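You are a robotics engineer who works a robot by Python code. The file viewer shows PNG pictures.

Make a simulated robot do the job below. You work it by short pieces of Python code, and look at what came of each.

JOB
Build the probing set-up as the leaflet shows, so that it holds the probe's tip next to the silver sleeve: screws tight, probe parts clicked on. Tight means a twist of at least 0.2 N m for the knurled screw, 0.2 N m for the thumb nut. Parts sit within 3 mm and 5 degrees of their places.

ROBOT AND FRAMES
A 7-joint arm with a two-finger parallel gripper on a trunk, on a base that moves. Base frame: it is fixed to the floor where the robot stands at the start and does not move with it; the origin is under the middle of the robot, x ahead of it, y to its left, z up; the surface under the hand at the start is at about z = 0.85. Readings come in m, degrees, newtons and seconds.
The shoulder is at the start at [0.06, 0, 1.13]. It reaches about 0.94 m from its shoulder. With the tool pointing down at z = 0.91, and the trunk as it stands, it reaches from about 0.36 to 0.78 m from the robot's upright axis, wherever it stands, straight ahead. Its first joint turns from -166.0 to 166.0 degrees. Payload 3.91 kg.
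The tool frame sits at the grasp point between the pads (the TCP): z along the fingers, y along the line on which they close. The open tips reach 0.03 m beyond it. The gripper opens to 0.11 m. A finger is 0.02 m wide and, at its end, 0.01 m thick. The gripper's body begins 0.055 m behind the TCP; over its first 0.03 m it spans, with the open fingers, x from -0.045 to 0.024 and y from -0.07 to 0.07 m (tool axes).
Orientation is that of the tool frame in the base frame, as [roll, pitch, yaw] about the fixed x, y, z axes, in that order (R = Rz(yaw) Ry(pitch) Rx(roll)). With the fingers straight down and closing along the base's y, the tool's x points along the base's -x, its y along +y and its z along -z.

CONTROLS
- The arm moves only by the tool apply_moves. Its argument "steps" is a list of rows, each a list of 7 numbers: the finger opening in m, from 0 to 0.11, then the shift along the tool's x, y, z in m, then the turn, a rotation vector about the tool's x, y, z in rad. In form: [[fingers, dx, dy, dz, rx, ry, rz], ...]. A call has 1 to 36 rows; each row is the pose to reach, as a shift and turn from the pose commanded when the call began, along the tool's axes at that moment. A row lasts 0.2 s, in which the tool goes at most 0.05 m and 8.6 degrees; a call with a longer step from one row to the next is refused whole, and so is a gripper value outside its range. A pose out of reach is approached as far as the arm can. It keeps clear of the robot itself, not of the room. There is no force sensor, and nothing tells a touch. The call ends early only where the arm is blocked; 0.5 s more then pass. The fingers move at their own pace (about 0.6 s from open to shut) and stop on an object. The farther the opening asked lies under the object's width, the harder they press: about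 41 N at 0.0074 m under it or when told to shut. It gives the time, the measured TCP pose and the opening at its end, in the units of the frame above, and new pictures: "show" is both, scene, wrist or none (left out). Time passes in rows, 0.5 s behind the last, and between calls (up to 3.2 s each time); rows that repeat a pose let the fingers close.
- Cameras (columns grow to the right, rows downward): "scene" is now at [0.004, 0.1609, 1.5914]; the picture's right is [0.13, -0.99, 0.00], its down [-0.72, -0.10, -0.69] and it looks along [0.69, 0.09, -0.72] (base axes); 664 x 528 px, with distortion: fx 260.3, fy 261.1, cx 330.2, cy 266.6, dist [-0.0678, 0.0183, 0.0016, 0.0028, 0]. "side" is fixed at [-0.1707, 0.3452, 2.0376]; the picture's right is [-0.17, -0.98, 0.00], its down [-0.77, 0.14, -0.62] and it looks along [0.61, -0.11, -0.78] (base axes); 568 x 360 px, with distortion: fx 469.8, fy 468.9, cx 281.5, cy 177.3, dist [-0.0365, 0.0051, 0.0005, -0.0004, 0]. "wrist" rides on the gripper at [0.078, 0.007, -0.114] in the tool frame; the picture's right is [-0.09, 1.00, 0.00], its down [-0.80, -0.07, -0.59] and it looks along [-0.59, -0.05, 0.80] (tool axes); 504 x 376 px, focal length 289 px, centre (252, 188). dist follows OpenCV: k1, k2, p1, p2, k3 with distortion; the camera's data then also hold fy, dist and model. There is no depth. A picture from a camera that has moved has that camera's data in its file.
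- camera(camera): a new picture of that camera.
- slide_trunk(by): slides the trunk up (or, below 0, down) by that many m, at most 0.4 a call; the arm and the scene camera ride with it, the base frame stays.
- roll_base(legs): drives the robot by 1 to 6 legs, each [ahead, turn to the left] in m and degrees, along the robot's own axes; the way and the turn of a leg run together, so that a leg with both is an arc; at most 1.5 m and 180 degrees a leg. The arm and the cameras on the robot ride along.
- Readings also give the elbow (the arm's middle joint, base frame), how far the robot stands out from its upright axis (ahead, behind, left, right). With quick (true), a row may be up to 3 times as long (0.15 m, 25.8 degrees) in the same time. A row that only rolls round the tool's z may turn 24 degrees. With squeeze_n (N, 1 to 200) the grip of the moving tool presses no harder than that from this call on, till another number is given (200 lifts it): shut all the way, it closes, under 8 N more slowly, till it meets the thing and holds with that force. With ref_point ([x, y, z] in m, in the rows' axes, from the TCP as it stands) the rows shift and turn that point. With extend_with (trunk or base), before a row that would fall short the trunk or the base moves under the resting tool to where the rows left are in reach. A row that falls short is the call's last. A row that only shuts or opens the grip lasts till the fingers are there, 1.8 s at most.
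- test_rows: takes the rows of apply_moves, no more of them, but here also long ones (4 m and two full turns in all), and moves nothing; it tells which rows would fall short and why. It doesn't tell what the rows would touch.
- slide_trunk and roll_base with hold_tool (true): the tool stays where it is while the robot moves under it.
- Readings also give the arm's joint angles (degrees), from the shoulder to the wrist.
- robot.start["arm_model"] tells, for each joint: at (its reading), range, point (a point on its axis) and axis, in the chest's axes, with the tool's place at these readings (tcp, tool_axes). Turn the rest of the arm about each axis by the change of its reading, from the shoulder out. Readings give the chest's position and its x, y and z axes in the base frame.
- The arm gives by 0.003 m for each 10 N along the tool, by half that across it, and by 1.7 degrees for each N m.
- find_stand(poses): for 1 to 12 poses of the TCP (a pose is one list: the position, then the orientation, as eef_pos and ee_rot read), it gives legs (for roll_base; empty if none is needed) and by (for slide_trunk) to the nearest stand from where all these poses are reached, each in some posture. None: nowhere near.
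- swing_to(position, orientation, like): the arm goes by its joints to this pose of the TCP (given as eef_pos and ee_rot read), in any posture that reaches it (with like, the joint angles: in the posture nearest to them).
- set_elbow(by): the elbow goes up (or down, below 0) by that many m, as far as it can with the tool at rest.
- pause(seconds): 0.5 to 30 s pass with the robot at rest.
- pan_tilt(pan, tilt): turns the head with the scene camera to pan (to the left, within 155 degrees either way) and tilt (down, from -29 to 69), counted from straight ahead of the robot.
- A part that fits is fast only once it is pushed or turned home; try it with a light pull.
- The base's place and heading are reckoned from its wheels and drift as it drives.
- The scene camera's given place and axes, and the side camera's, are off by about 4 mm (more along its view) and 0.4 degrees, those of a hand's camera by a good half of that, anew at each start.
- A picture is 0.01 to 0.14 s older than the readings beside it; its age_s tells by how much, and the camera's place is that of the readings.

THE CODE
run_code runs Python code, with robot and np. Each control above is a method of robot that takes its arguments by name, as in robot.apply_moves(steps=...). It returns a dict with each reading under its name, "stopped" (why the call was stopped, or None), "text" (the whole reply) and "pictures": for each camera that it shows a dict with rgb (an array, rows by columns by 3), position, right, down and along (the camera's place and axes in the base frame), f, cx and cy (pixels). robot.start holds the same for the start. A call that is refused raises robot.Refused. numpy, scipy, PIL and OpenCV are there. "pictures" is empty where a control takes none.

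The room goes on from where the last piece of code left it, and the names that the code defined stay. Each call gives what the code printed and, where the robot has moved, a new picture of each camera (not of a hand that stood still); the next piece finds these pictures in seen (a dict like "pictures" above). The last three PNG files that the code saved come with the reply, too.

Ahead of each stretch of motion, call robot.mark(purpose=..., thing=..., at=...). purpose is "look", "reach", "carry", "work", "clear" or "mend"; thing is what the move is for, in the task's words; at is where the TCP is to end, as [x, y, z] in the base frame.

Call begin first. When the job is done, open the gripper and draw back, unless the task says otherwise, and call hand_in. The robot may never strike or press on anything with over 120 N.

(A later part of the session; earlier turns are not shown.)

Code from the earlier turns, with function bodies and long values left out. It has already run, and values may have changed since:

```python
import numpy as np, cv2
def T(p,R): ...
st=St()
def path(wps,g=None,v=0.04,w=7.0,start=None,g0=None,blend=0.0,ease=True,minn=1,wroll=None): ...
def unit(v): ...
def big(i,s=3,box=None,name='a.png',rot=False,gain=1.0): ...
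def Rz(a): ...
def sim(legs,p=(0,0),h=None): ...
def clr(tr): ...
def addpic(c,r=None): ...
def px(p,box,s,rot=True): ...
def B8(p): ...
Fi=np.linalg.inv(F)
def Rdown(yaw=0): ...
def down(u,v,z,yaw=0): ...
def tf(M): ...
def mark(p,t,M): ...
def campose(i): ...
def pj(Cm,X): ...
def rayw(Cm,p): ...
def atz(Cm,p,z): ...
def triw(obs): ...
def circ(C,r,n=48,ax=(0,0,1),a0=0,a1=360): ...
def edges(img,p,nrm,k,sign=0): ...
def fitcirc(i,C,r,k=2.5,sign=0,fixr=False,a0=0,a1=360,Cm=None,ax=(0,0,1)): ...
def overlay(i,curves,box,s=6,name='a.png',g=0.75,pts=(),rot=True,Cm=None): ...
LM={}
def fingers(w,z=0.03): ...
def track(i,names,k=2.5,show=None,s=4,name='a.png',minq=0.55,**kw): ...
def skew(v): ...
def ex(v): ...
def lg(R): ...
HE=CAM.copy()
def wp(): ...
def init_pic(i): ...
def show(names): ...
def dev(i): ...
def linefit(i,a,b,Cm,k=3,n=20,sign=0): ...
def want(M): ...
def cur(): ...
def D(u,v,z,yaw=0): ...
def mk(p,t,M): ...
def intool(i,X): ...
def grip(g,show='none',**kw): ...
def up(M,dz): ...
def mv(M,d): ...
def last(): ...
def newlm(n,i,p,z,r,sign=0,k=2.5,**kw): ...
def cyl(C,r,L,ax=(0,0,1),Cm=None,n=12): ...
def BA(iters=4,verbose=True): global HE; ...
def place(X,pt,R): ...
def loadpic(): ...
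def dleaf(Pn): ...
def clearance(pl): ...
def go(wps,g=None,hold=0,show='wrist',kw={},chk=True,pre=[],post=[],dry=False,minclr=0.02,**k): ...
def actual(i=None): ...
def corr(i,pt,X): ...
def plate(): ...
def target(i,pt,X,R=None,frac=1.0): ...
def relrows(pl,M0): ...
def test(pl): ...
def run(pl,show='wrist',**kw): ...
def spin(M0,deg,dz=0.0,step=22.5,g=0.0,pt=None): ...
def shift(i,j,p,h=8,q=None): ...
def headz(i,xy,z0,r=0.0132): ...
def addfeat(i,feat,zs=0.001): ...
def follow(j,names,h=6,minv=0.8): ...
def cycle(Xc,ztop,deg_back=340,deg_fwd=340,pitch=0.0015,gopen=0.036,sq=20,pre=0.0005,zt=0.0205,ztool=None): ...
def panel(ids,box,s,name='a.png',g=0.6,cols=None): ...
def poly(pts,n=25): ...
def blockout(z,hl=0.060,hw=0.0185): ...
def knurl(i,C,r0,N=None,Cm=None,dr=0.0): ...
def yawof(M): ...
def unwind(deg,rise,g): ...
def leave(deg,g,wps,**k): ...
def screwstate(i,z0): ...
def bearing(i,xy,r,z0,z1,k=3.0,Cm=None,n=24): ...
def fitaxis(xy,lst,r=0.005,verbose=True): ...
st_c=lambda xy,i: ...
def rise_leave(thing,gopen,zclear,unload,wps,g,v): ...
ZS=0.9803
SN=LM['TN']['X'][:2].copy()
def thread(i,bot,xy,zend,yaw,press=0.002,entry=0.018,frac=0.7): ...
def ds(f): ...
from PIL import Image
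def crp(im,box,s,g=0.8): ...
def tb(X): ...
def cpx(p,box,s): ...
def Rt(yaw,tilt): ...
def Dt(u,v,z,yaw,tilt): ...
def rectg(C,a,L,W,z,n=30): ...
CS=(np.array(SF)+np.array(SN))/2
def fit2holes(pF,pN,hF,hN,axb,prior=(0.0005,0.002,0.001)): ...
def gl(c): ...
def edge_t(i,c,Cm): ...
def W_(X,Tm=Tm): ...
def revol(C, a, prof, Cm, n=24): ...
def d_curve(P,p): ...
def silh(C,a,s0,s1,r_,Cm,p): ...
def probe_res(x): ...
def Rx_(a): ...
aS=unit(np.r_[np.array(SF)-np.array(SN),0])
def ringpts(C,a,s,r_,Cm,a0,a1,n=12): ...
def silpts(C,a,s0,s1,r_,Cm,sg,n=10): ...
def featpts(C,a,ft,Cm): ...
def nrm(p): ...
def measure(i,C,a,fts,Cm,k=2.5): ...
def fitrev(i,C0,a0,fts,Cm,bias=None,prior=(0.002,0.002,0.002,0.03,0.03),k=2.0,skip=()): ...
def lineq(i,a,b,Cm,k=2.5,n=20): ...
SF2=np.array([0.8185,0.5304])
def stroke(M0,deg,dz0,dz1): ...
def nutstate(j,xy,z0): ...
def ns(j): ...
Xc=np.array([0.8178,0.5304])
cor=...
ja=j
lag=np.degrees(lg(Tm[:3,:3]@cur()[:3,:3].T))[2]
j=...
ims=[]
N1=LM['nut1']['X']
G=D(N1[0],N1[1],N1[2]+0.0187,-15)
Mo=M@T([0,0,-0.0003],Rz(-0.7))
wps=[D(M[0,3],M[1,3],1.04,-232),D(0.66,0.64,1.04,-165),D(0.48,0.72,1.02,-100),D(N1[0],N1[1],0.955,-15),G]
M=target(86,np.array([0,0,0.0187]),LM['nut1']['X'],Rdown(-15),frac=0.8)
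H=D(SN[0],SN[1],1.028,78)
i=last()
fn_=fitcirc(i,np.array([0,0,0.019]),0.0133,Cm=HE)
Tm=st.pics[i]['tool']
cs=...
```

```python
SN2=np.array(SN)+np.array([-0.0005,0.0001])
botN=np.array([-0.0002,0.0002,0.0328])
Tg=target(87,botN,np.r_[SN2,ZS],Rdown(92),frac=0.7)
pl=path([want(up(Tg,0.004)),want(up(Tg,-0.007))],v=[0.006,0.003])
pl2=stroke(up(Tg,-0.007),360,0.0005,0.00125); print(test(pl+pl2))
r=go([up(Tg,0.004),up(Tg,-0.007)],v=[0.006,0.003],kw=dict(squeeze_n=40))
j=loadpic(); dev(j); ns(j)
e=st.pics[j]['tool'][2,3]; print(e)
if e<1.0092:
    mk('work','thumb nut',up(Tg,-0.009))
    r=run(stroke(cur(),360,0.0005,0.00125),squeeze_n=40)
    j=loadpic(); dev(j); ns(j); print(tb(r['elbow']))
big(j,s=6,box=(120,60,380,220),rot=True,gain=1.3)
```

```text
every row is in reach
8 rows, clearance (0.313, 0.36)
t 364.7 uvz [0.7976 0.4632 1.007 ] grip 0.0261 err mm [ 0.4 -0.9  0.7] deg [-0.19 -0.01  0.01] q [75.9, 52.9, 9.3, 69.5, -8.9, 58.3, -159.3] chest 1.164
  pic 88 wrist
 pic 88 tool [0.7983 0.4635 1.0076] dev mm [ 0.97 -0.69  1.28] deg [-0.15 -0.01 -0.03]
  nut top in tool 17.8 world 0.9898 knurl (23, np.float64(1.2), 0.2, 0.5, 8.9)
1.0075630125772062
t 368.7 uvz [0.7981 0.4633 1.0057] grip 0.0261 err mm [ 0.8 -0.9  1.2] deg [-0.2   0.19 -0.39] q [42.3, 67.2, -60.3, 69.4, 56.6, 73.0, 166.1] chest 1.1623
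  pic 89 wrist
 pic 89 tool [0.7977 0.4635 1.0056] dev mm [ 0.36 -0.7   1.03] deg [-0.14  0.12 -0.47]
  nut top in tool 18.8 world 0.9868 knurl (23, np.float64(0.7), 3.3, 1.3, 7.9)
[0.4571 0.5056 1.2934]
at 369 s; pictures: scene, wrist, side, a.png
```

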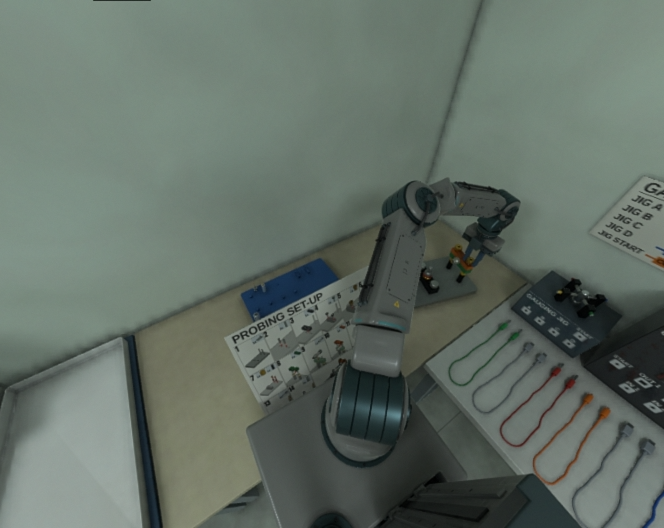

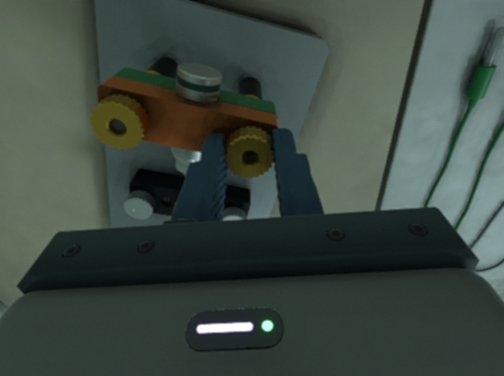

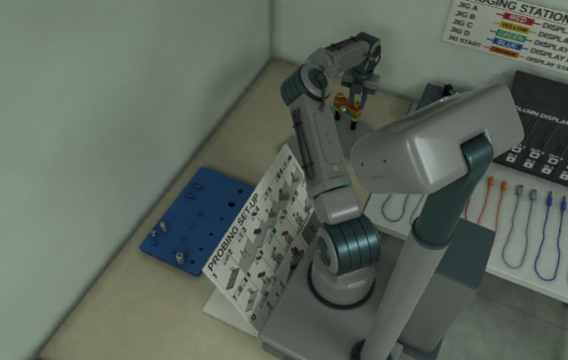

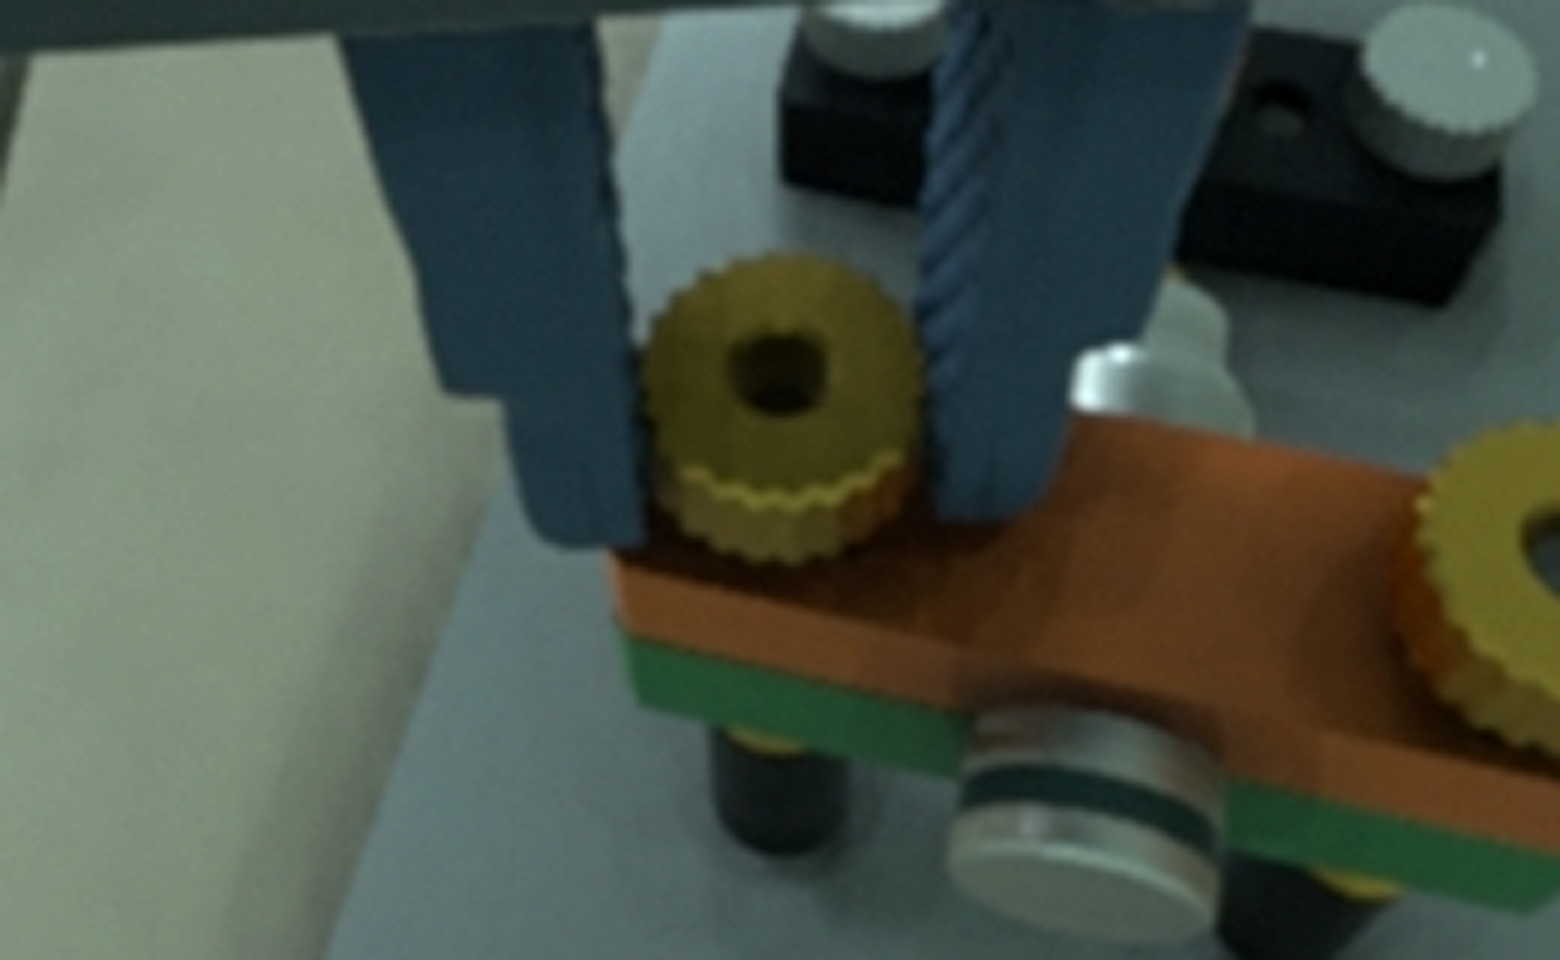

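```python
Xc=np.array([0.7976,0.4636]); zt_=0.9872
def lagof(j): return float(np.degrees(lg(st.pics[j]['tool'][:3,:3]@cur()[:3,:3].T))[2])
ids=[89]
mk('work','thumb nut',D(Xc[0],Xc[1],1.002,92))
for n in range(3):
    j=cycle(Xc,zt_,360,360,0.00125,0.036,40,0.0003,0.0193,cur()[2,3]+(0.001 if n==0 else 0.0003)); dev(j); ns(j); ids.append(j)
    zt_-=0.00125; print('lag',lagof(j))
    if lagof(j)>0.3: break
ims=[]
for k in ids:
    big(k,s=8,box=(205,100,295,195),rot=True,gain=1.4,name='a.png'); ims.append(np.array(Image.open('a.png')))
while len(ims)<4: ims.append(ims[0]*0)
Image.fromarray(np.vstack([np.hstack(ims[:2]),np.hstack(ims[2:])])).save('a.png')
```

```text
t 377.6 uvz [0.7999 0.4629 1.0047] grip 0.0261 err mm [ 2.3 -0.7 -0.3] deg [-0.1   0.1   0.01] q [42.1, 68.0, -61.4, 69.6, 58.2, 73.4, 165.0] chest 1.165
  pic 90 wrist
 pic 90 tool [0.799  0.4636 1.0049] dev mm [ 1.43  0.02 -0.04] deg [-0.02  0.1  -0.01]
  nut top in tool 18.0 world 0.9869 knurl (22, np.float64(1.9), 7.8, 7.9, 7.8)
lag -0.010605416234345895
t 386.5 uvz [0.7978 0.4628 1.0025] grip 0.0261 err mm [ 0.2 -0.8 -1.2] deg [ 0.01 -0.1  -0.09] q [42.2, 67.4, -60.6, 69.8, 57.3, 72.8, 165.3] chest 1.1628
  pic 91 wrist
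 pic 91 tool [0.7979 0.4631 1.0034] dev mm [ 0.33 -0.45 -0.28] deg [ 0.02 -0.09 -0.11]
  nut top in tool 18.9 world 0.9846 knurl (23, np.float64(0.4), 3.0, 1.5, 8.6)
lag -0.10570892381127489
t 395.4 uvz [0.7985 0.4635 1.0016] grip 0.0261 err mm [ 0.9 -0.1 -0.9] deg [-0.09 -0.    0.11] q [42.1, 68.1, -61.3, 69.6, 58.1, 73.2, 165.0] chest 1.1654
  pic 92 wrist
 pic 92 tool [0.7979 0.4635 1.0019] dev mm [ 0.28 -0.11 -0.56] deg [-0.05  0.04  0.02]
  nut top in tool 18.8 world 0.983 knurl (23, np.float64(0.5), 14.4, 1.1, 9.1)
lag 0.018702192013370984
at 395 s; pictures: scene, wrist, side, a.png
```

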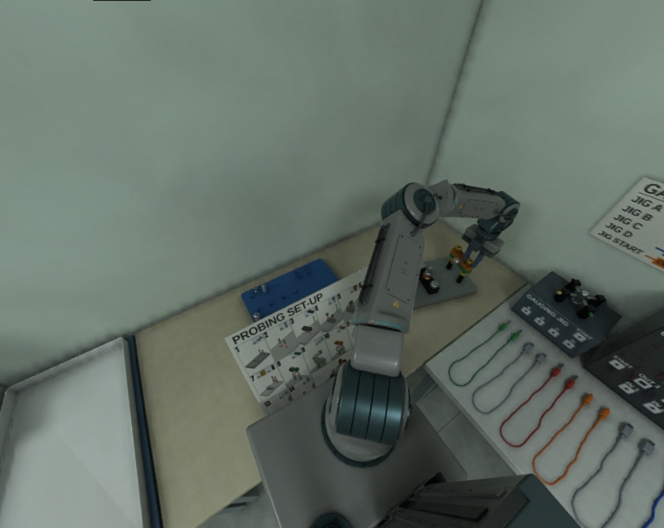

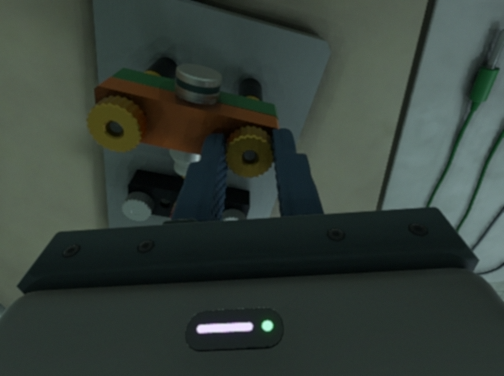

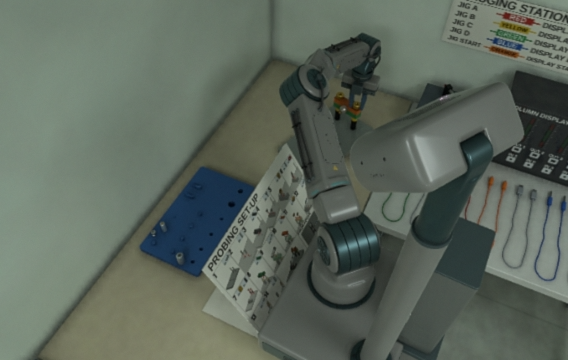

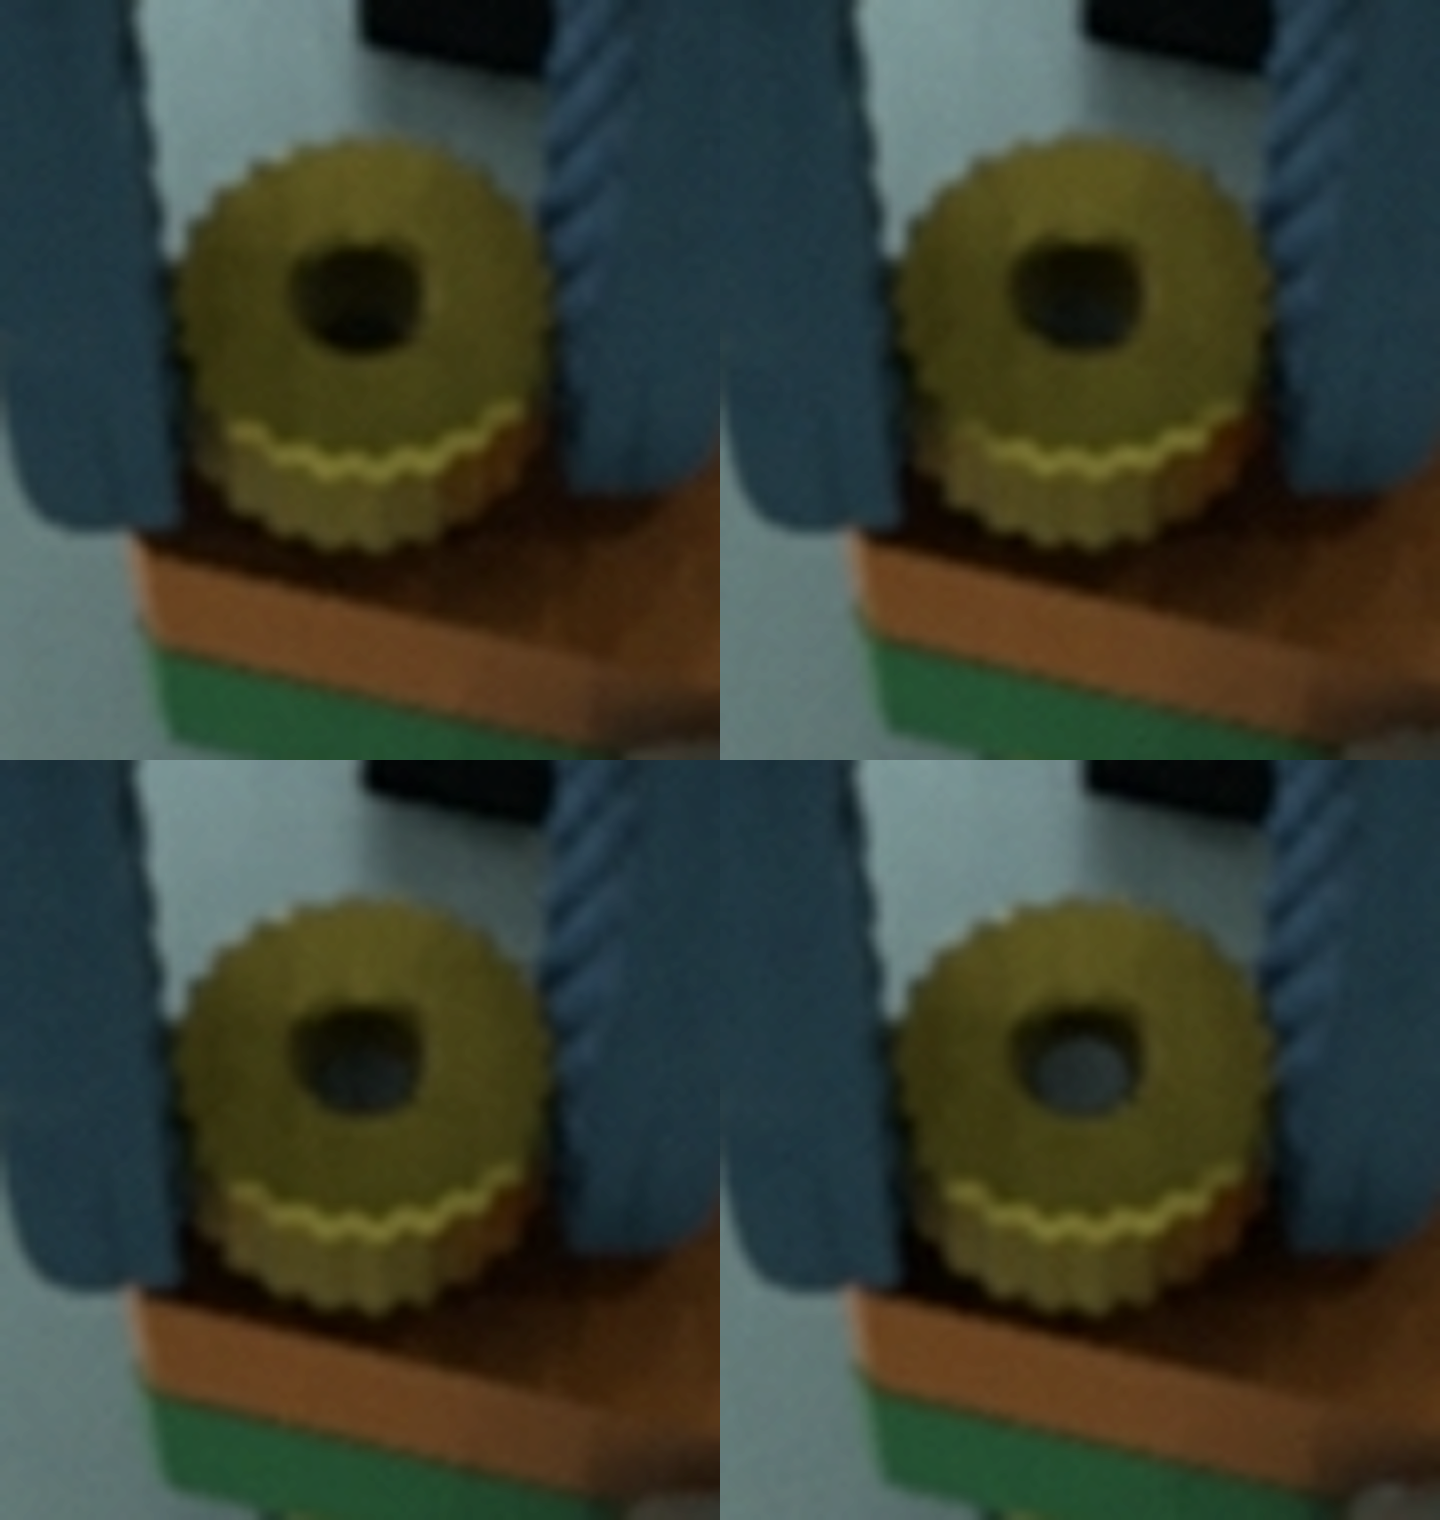

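```python
j=cycle(Xc,0.9833,290,130,0.00125,0.036,40,0.0003,0.0195,cur()[2,3]); dev(j); ns(j); print('lag',lagof(j),yawof(cur()))
big(j,s=6,box=(150,50,410,220),rot=True,gain=1.3)
```

```text
t 401.4 uvz [0.7982 0.4636 1.0021] grip 0.025 err mm [0.6 0.  0.1] deg [ 0.07 -0.03  0.71] q [52.2, 57.6, -35.4, 69.9, 33.4, 62.3, 15.5] chest 1.1649
  pic 93 wrist
 pic 93 tool [0.7978 0.4638 1.0026] dev mm [0.18 0.19 0.51] deg [-0.03 -0.06  0.65]
  nut top in tool 17.2 world 0.9853 knurl (25, np.float64(2.4), 3.4, 3.7, 11.5)
lag 0.6499773487922403 251.9776950394169
at 401 s; pictures: scene, wrist, side, a.png
```

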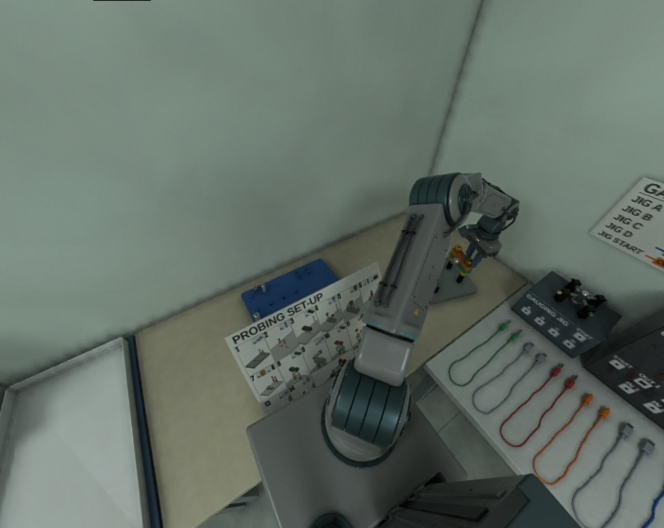

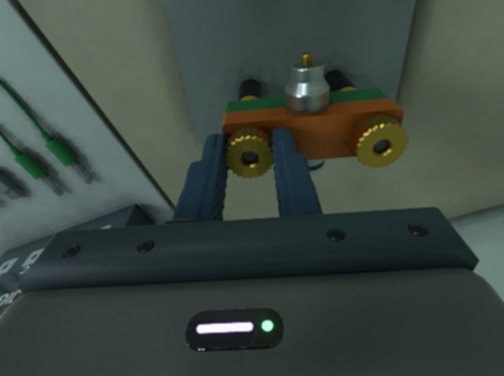

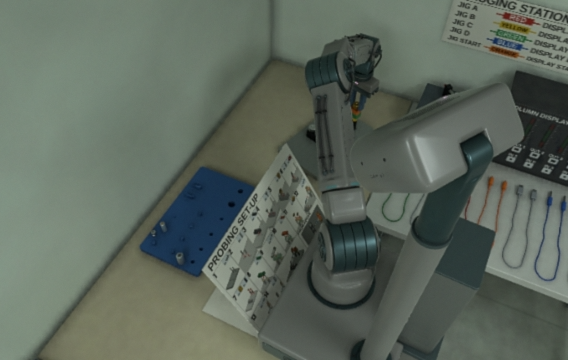

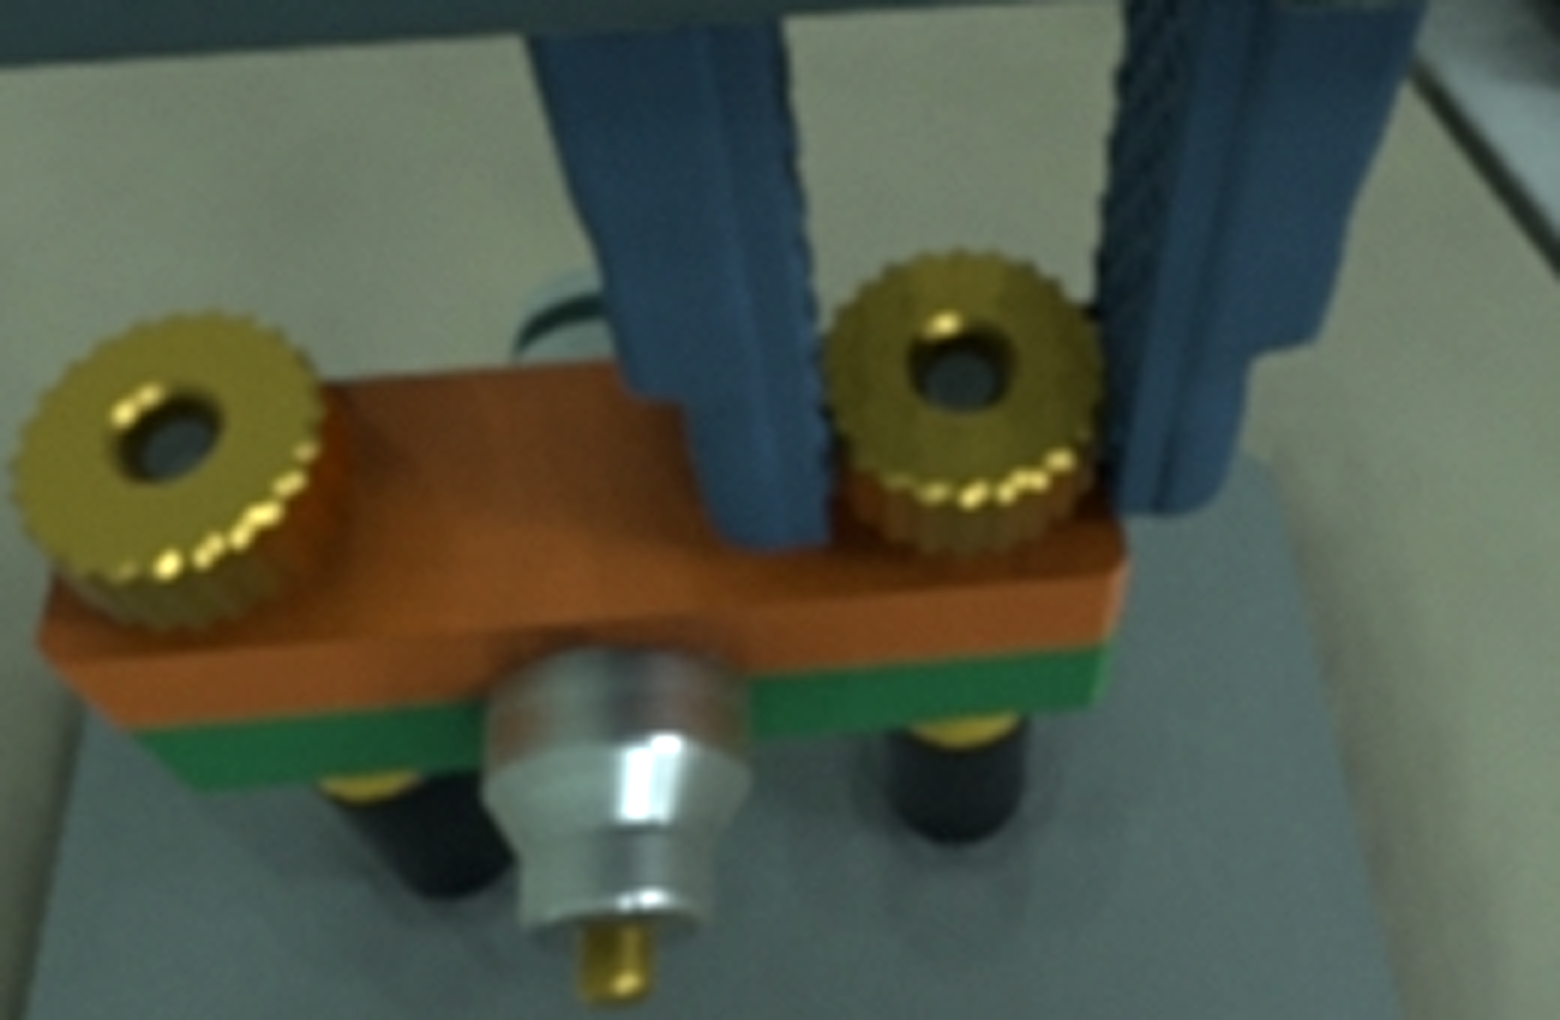

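```python
L_=[]
for i in range(6,len(st.pics)):
    p=pj(campose(i),np.array([[0.149,0.809,0.885]]))[0]
    if 0<p[0]<504 and 0<p[1]<225 and intool(i,np.array([0.149,0.809,0.885]))[2]>-0.05: print(i,np.round(p),np.round(campose(i)[:3,3],3)); L_.append((i,p))
ims=[]
for i,p in L_:
    bx=(int(p[0])-45,int(p[1])-40,int(p[0])+45,int(p[1])+40)
    big(i,s=7,box=bx,rot=True,gain=1.4,name='a.png'); ims.append(np.array(Image.open('a.png'))); print(i,bx)
while len(ims)%2: ims.append(ims[0]*0)
Image.fromarray(np.vstack([np.hstack(ims[k:k+2]) for k in range(0,len(ims),2)])).save('a.png')
```

```text
6 [289. 130.] [0.187 0.595 1.324]
7 [258. 187.] [0.14  0.616 1.146]
44 [383. 169.] [0.232 0.689 1.059]
45 [411. 213.] [0.232 0.689 1.012]
51 [277. 219.] [0.154 0.663 1.042]
55 [211. 223.] [0.105 0.663 1.043]
6 (244, 89, 334, 169)
7 (212, 147, 302, 227)
44 (338, 128, 428, 208)
45 (365, 172, 455, 252)
51 (231, 178, 321, 258)
55 (166, 183, 256, 263)
at 401 s; pictures: a.png
```

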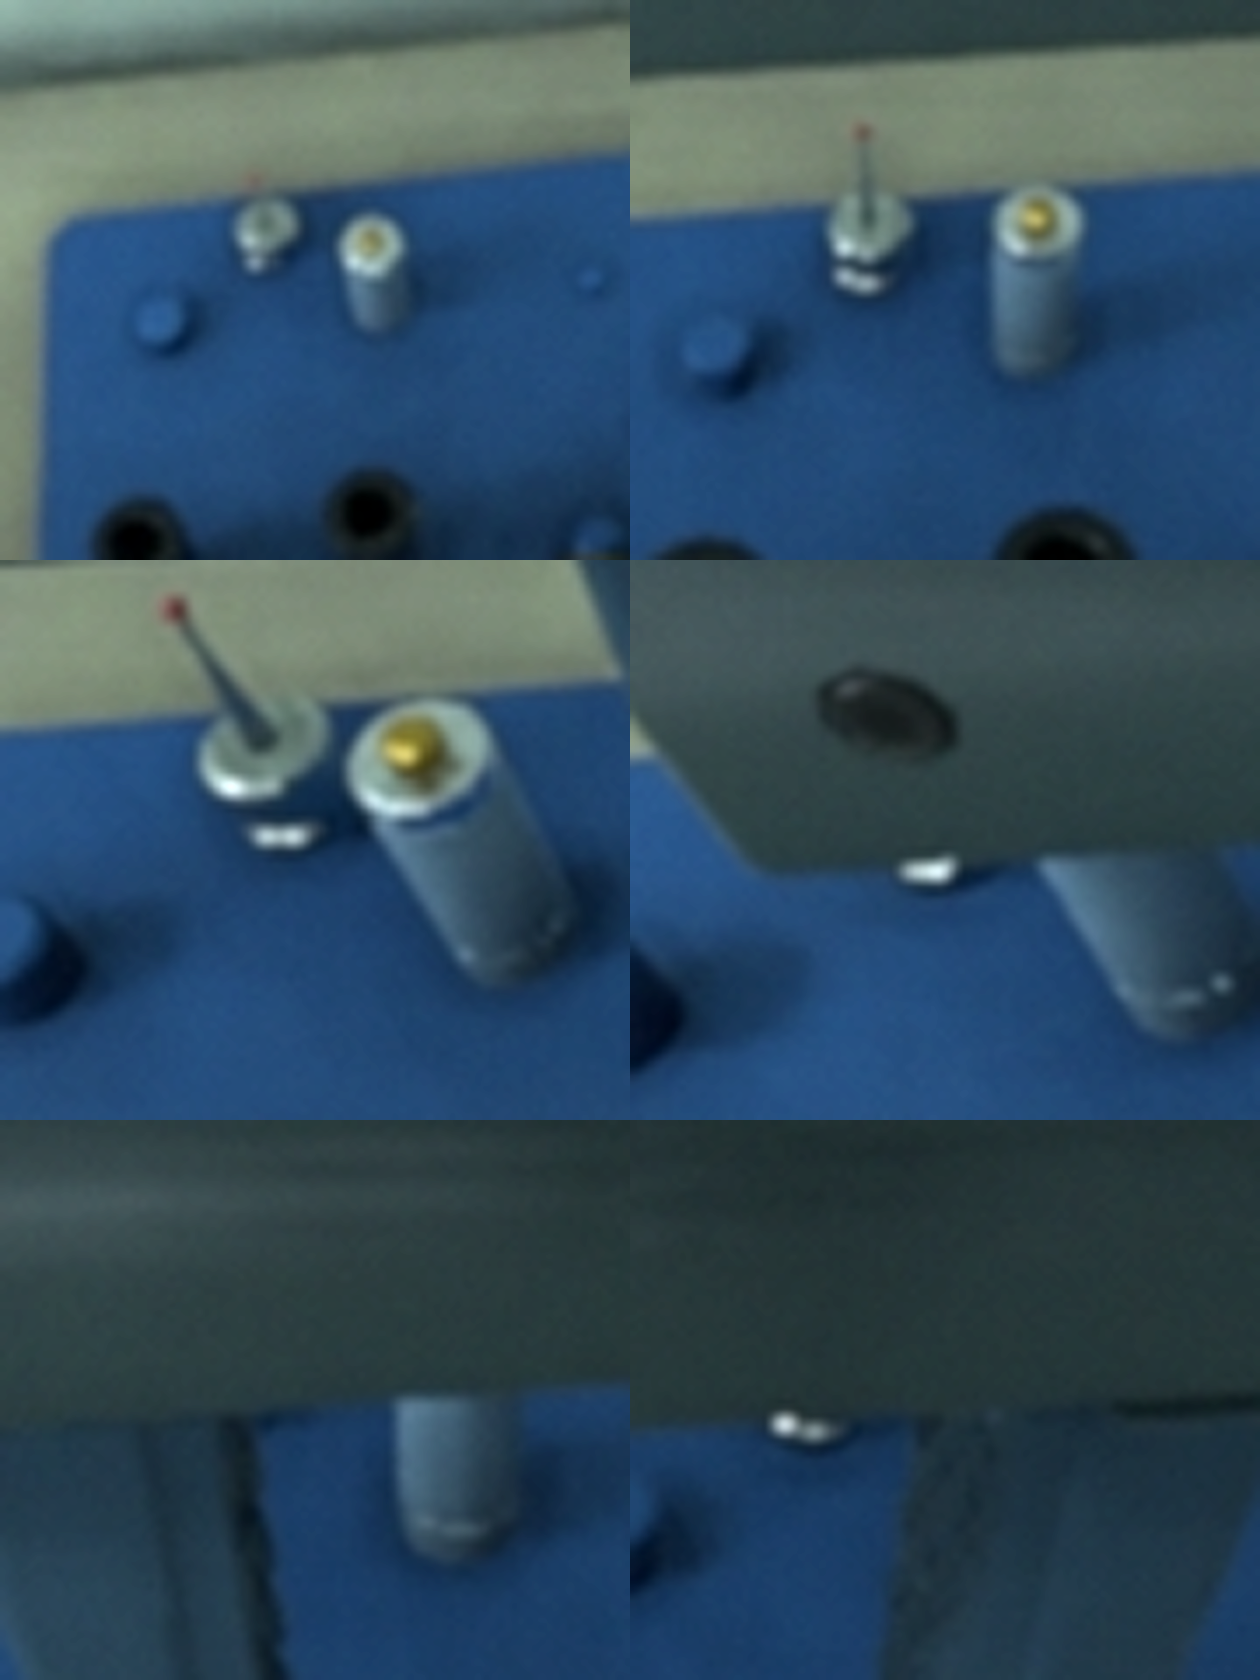

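```python
B6=(244,89,334,169);B7=(212,147,302,227);B44=(338,128,428,208)
ruby=triw([(6,px((255,181),B6,7)),(7,px((863-630,132),B7,7)),(44,px((176,609-560),B44,7))]); print('ruby',ruby)
hub=triw([(6,px((268,224),B6,7)),(7,px((871-630,219),B7,7)),(44,px((264,745-560),B44,7))]); print('hub',hub)
spg=triw([(6,px((372,239),B6,7)),(7,px((1038-630,213),B7,7)),(44,px((411,742-560),B44,7))]); print('spigot',spg)
show(['ext'])
E=LM['ext']['X']
for i in (7,44,45,51):
    b=bearing(i,E[:2],0.007,0.870,0.880 if i in(45,51) else 0.89); print(i,np.round(b[0],3),round((b[1]-b[0]@E[:2])*1e3,2),round(b[2]*1e3,2))
RE=Rt(-115,-55); print(RE.round(3))
PTE=np.array([0,0,0.020])
G=place(np.r_[E[:2],0.884],PTE,RE)
cor=[(G@np.array([x,0,z,1]))[:3] for x,z in((-0.01,0.03),(0.01,0.03),(-0.045,-0.055),(0,-0.205))]; print(np.round(cor,4))
M=cur()
wps=[up(M,0.04),Dt(0.52,0.70,1.03,-111,-25),up(G,0.06),G]
pl=go(wps,g=0.03,v=[0.02,0.045,0.045,0.016],w=8.3,blend=1.5,dry=True)
```

```text
ruby (array([0.1391, 0.8253, 0.9017]), [array([0.1, 0.1]), array([-0.1, -0. ]), array([ 0. , -0.1])])
hub (array([0.1393, 0.8252, 0.8791]), [array([ 0.1, -0.1]), array([-0. , -0.2]), array([-0.1,  0.5])])
spigot (array([0.1651, 0.8068, 0.9018]), [array([ 0.2, -0.2]), array([-0.1,  0.1]), array([-0.4,  0.2])])
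  ext [0.1648 0.8064 0.8996] sd [0.2 0.5 0.7] r 6.6 [6, 7, 44]
7 [-0.992  0.13 ] 0.33 6.45
44 [-0.868 -0.496] -0.18 6.85
Traceback (most recent call last):
  File "code146", line 8, in <module>
    b=bearing(i,E[:2],0.007,0.870,0.880 if i in(45,51) else 0.89); print(i,np.round(b[0],3),round((b[1]-b[0]@E[:2])*1e3,2),round(b[2]*1e3,2))
                                                                                    ~^^^
TypeError: 'NoneType' object is not subscriptable
at 401 s; pictures: none, as the robot has not moved
```

```python
RE=Rt(-115,-55); print(RE.round(3))
PTE=np.array([0,0,0.020])
G=place(np.r_[E[:2],0.884],PTE,RE)
cor=[(G@np.array([x,0,z,1]))[:3] for x,z in((-0.01,0.03),(0.01,0.03),(-0.045,-0.055),(0,-0.205))]; print(np.round(cor,4))
M=cur()
wps=[up(M,0.04),Dt(0.52,0.70,1.03,-111,-25),up(G,0.06),G]
pl=go(wps,g=0.03,v=[0.02,0.045,0.045,0.016],w=8.3,blend=1.5,dry=True)
# wrist centre along the path vs leaflet
Wc=np.array([(Fi@M_@np.array([0,0,-0.205,1]))[:3] for g_,M_ in pl]); print(np.round(np.c_[Wc,dleaf(Wc)],3))
```

```text
[[-0.52   0.423 -0.742]
 [ 0.242  0.906  0.346]
 [ 0.819  0.    -0.574]]
[[0.1626 0.8075 0.8701]
 [0.1522 0.8123 0.8865]
 [0.2439 0.7696 0.8902]
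 [0.3319 0.7285 1.0131]]
24 rows (0.093, 0.05) every row is in reach
[[0.798 0.461 1.214 0.385]
 [0.798 0.461 1.232 0.39 ]
 [0.791 0.469 1.245 0.386]
 [0.771 0.491 1.246 0.364]
 [0.748 0.516 1.243 0.339]
 [0.725 0.541 1.24  0.315]
 [0.701 0.565 1.237 0.292]
 [0.678 0.59  1.232 0.272]
 [0.654 0.615 1.228 0.254]
 [0.63  0.64  1.223 0.24 ]
 [0.605 0.662 1.216 0.227]
 [0.576 0.674 1.203 0.208]
 [0.545 0.681 1.188 0.186]
 [0.514 0.688 1.171 0.169]
 [0.481 0.695 1.154 0.158]
 [0.449 0.702 1.137 0.156]
 [0.416 0.71  1.119 0.161]
 [0.382 0.717 1.1   0.169]
 [0.35  0.725 1.081 0.179]
 [0.335 0.728 1.064 0.186]
 [0.334 0.728 1.048 0.191]
 [0.334 0.728 1.032 0.197]
 [0.334 0.728 1.019 0.203]
 [0.334 0.728 1.013 0.205]]
at 401 s; pictures: scene, wrist, side
```

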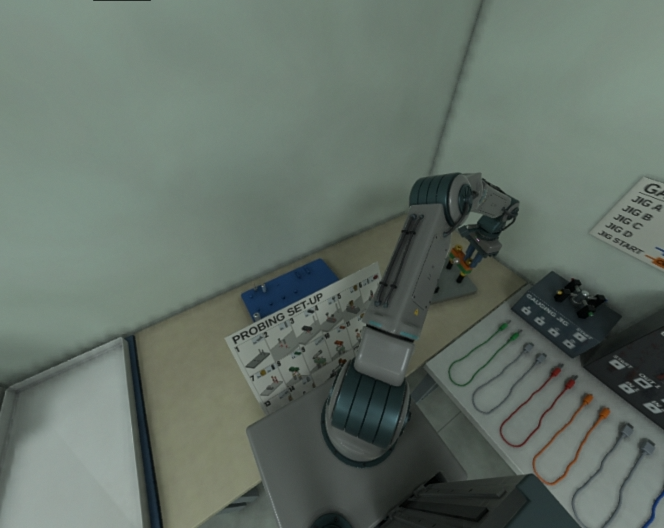

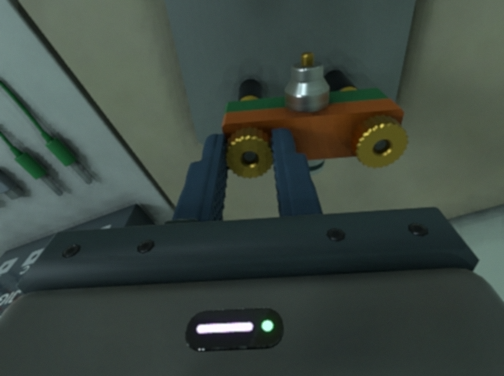

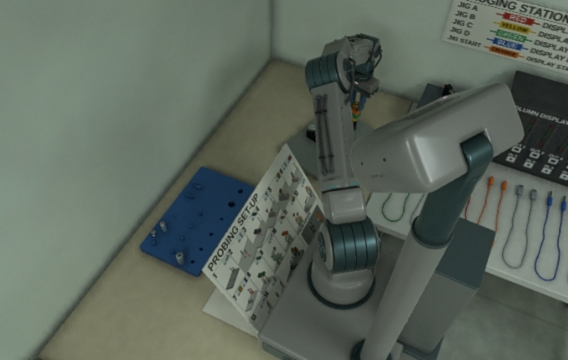

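```python
AM=robot.start['arm_model']; q0=np.array(AM['at'],float); APT=np.array(AM['point']); AAX=np.array(AM['axis'])
ch=st.last['chest'] if 'chest' in st.last else None; print({k:v for k,v in st.last.items() if 'chest' in k or 'elbow' in k})
def FK(q,CH):
    Mx=CH.copy(); pts_=[]; axs=[]
    for k in range(7):
        pts_.append((Mx@np.r_[APT[k],1])[:3]); axs.append(Mx[:3,:3]@unit(AAX[k]))
        R_=ex(unit(AAX[k])*np.radians(q[k]-q0[k])); Mx=Mx@T(APT[k]-R_@APT[k],R_)
    return Mx@T(np.array(AM['tcp']),np.array(AM['tool_axes']).T),np.array(pts_),np.array(axs)
print([k for k in st.last])
```

```text
{'elbow': [0.647, 0.0917, 1.3407], 'chest position': [0.2743, 0.0653, 1.1649], 'chest axes': [[0.6121, 0.7908, 0.0001], [-0.7908, 0.6121, -0.0001], [-0.0002, 0.0, 1.0]]}
['stopped', 'text', 'time', 'eef_pos', 'ee_rot', 'grip_width', 'joint angles', 'elbow', "joints allow a turn about the tool's z of", 'trunk travel left (down, up)', 'robot x, y, heading', 'stands out', 'chest position', 'chest axes', 'head pan, tilt', 'pictures']
at 401 s; pictures: none, as the robot has not moved
```

```python
CH=T(np.array(st.last['chest position']),np.array(st.last['chest axes']).T)
qn=np.array(st.last['joint angles']); Mt,P_,A_=FK(qn,CH); print(np.round(Mt[:3,3],4),st.last['eef_pos'],P_[3],st.last['elbow'])
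def track_q(q,Ms,Wt=np.ones(7),kb=0.0,qh=None):
    out=[]
    for Mg in Ms:
        for it in range(6):
            Mt,P_,A_=FK(q,CH); e=np.r_[Mg[:3,3]-Mt[:3,3],lg(Mg[:3,:3]@Mt[:3,:3].T)]
            J=np.vstack([np.cross(A_,Mt[:3,3]-P_).T,A_.T]); Jp=np.diag(Wt)@J.T@np.linalg.inv(J@np.diag(Wt)@J.T+1e-6*np.eye(6))
            dq=Jp@e
            if kb and it==0: dq+=(np.eye(7)-Jp@J)@(kb*np.radians(qh-q))
            q=q+np.degrees(dq)
        out.append(q.copy())
    return np.array(out)
def seg(Ma,Mb,n=30):
    return [T(Ma[:3,3]+(Mb[:3,3]-Ma[:3,3])*t,ex(lg(Mb[:3,:3]@Ma[:3,:3].T)*t)@Ma[:3,:3]) for t in np.linspace(0,1,n)[1:]]
errs=[]
for k in range(60,len(st.log)-1):
    Ma,Mb=st.log[k][0],st.log[k+1][0]
    if np.linalg.norm(Ma[:3,3]-Mb[:3,3])>0.2 and np.linalg.norm(lg(Mb[:3,:3]@Ma[:3,:3].T))<2.8:
        Q=track_q(np.array(st.log[k][2]),seg(Ma,Mb)); print(k,np.round(Q[-1]),st.log[k+1][2])
def armclr(Q):
    o=[]
    for q in Q:
        Mt,P_,A_=FK(q,CH); Pt=np.array([tb(p) for p in P_])
        up_=np.linspace(Pt[1],Pt[3],12); fo=np.linspace(Pt[3],Pt[5],12); o.append([dleaf(up_).min(),dleaf(fo).min(),*Pt[3]])
    return np.array(o)
Q=track_q(qn,[M_ for g_,M_ in pl]); print(np.round(np.c_[Q,armclr(Q)],2)[::2]); print(np.round(np.c_[Q,armclr(Q)],2)[-1])
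```

```text
[ 0.9184 -0.0919  1.0039] [0.9183, -0.0939, 1.0021] [0.6484 0.0912 1.3427] [0.647, 0.0917, 1.3407]
60 [ 53.  60. -33.  51.  29.  76.  -6.] [52.8, 60.2, -33.4, 50.8, 29.5, 75.8, -5.8]
64 [-23.  43. -16. 111.  23.  29. -11.] [-21.2, 42.1, -13.5, 111.2, 18.7, 28.8, -7.1]
65 [ 50.  55. -42.  67.  35.  70.  13.] [49.5, 54.8, -42.4, 67.3, 35.7, 70.3, 12.5]
69 [  6.  46. -13. 111.  22.  25. -37.] [6.6, 45.3, -12.4, 111.5, 20.9, 25.2, -36.1]
71 [ 53.  62. -34.  53.  31.  73.  -7.] [52.2, 62.1, -34.3, 52.5, 31.4, 73.0, -6.8]
75 [ 10.  54. -16.  92.  22.  38. -38.] [10.0, 53.8, -15.4, 91.5, 20.3, 37.6, -37.3]
77 [ 50.  57. -43.  69.  38.  68.  11.] [48.9, 57.6, -43.2, 68.8, 38.5, 67.5, 10.9]
81 [ 47.  80.  -5.  35.  28.  60. -82.] [47.0, 80.1, -5.9, 34.9, 28.6, 60.6, -82.1]
83 [ 67.  49. -13.  76.  36.  51. -81.] [65.4, 49.0, -15.2, 76.4, 38.0, 51.3, -82.7]
87 [ -9.  55. -35.  98.  53.  38.  32.] [-7.5, 53.7, -32.7, 98.2, 50.5, 36.8, 33.7]
89 [ 54.  64. -41.  61.  46.  66.  11.] [53.4, 63.7, -40.5, 60.6, 46.5, 66.4, 11.0]
92 [  43.   64.    3.   73.   31.   47. -110.] [42.0, 63.8, 2.5, 72.7, 31.8, 47.4, -110.9]
94 [ 70.  47. -13.  83.  44.  48. -92.] [69.5, 46.8, -13.3, 82.5, 44.5, 48.5, -92.3]
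98 [  4.  51. -19. 101.  28.  33. -67.] [8.3, 49.4, -12.8, 101.2, 19.2, 31.4, -60.0]
100 [  67.   59.    2.   53.   -2.   68. -155.] [64.7, 59.0, -3.2, 52.6, 3.1, 68.6, -157.4]
108 [-47.  70. -64. 116.  81.  59. 312.] [-7.9, 43.6, -10.6, 115.6, 19.4, 22.3, -4.7]
110 [  80.   52.   16.   69.  -14.   61. -142.] [74.6, 51.3, 6.4, 68.7, -5.7, 60.6, -147.6]
[[ 52.47  57.33 -35.8   69.64  33.36  63.03  16.23   0.23   0.25   0.47   0.45   1.34]
 [ 51.05  54.46 -36.57  70.07  32.4   66.2   17.53   0.24   0.26   0.46   0.45   1.36]
 [ 44.47  50.69 -35.32  77.45  33.35  67.39  21.71   0.24   0.25   0.43   0.48   1.38]
 [ 38.2   47.91 -33.18  83.12  35.44  68.56  26.76   0.24   0.23   0.4    0.49   1.4 ]
 [ 32.64  46.22 -30.28  86.74  38.64  69.57  32.14   0.23   0.21   0.37   0.51   1.4 ]
 [ 27.81  45.46 -26.68  89.06  42.98  69.9   37.21   0.23   0.2    0.35   0.52   1.41]
 [ 24.17  43.86 -21.94  96.38  49.53  66.64  37.72   0.23   0.17   0.32   0.53   1.41]
 [ 21.33  43.53 -16.08 102.85  57.99  62.74  36.17   0.23   0.15   0.31   0.53   1.42]
 [ 18.91  45.03  -9.26 107.09  68.13  59.04  32.93   0.22   0.14   0.3    0.55   1.41]
 [ 16.62  48.44  -2.07 108.77  79.24  56.03  28.02   0.21   0.14   0.28   0.57   1.39]
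 [ 16.34  52.72  -0.05 107.71  83.19  54.95  24.13   0.19   0.14   0.29   0.58   1.37]
 [ 16.66  56.77   0.35 106.05  84.66  54.41  21.25   0.18   0.13   0.29   0.6    1.34]]
[ 16.72  57.5    0.42 105.72  84.9   54.33  20.77   0.18   0.13   0.29   0.6    1.34]
at 401 s; pictures: none, as the robot has not moved
```

```python
M=cur(); Mo=M@T([0,0,-0.0003],Rz(-0.6))
mk('clear','thumb nut',up(M,0.04))
r=go([],pre=[(0.036,Mo)],show='none',kw=dict(squeeze_n=200))
wps=[up(M,0.04),Dt(0.52,0.70,1.03,-111,-25),up(G,0.06),up(G,0.002)]
mk('reach','probe extension',G)
r=go(wps,g=[0.036,0.028,0.028,0.028],v=[0.02,0.045,0.045,0.016],w=8.3,blend=1.5)
i=last(); print(i); dev(i); print(tb(r['elbow']))
ST=np.array([0.1392,0.8252])
cs=[circ(E,0.0068),circ(np.r_[E[:2],0.8642],0.0068),circ(np.r_[E[:2],0.902],0.002),circ(np.r_[ST,0.8791],0.0068),circ(np.r_[ST,0.8642],0.0068),circ(np.r_[ST,0.9017],0.0015)]
overlay(i,cs,(170,50,330,220),s=7)
```

```text
1 rows, clearance (0.265, 0.362)
t 402.0 uvz [0.7983 0.4636 1.0018] grip 0.0361 err mm [ 0.7  0.  -0.5] deg [-0.06 -0.09 -0.09] q [52.2, 57.6, -35.4, 69.9, 33.4, 62.2, 15.6] chest 1.1649
24 rows, clearance (0.093, 0.05)
t 407.2 uvz [0.1806 0.8    0.8967] grip 0.0283 err mm [ 0.9  0.5 -0.8] deg [-0.01  0.11  0.07] q [16.4, 57.1, 0.3, 105.8, 84.8, 54.5, 20.9] chest 1.1634
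  pic 94 wrist
94
 pic 94 tool [0.1798 0.7996 0.8978] dev mm [0.14 0.1  0.3 ] deg [-0.04  0.08  0.02]
[0.2918 0.5944 1.3377]
at 407 s; pictures: scene, wrist, side, a.png
```

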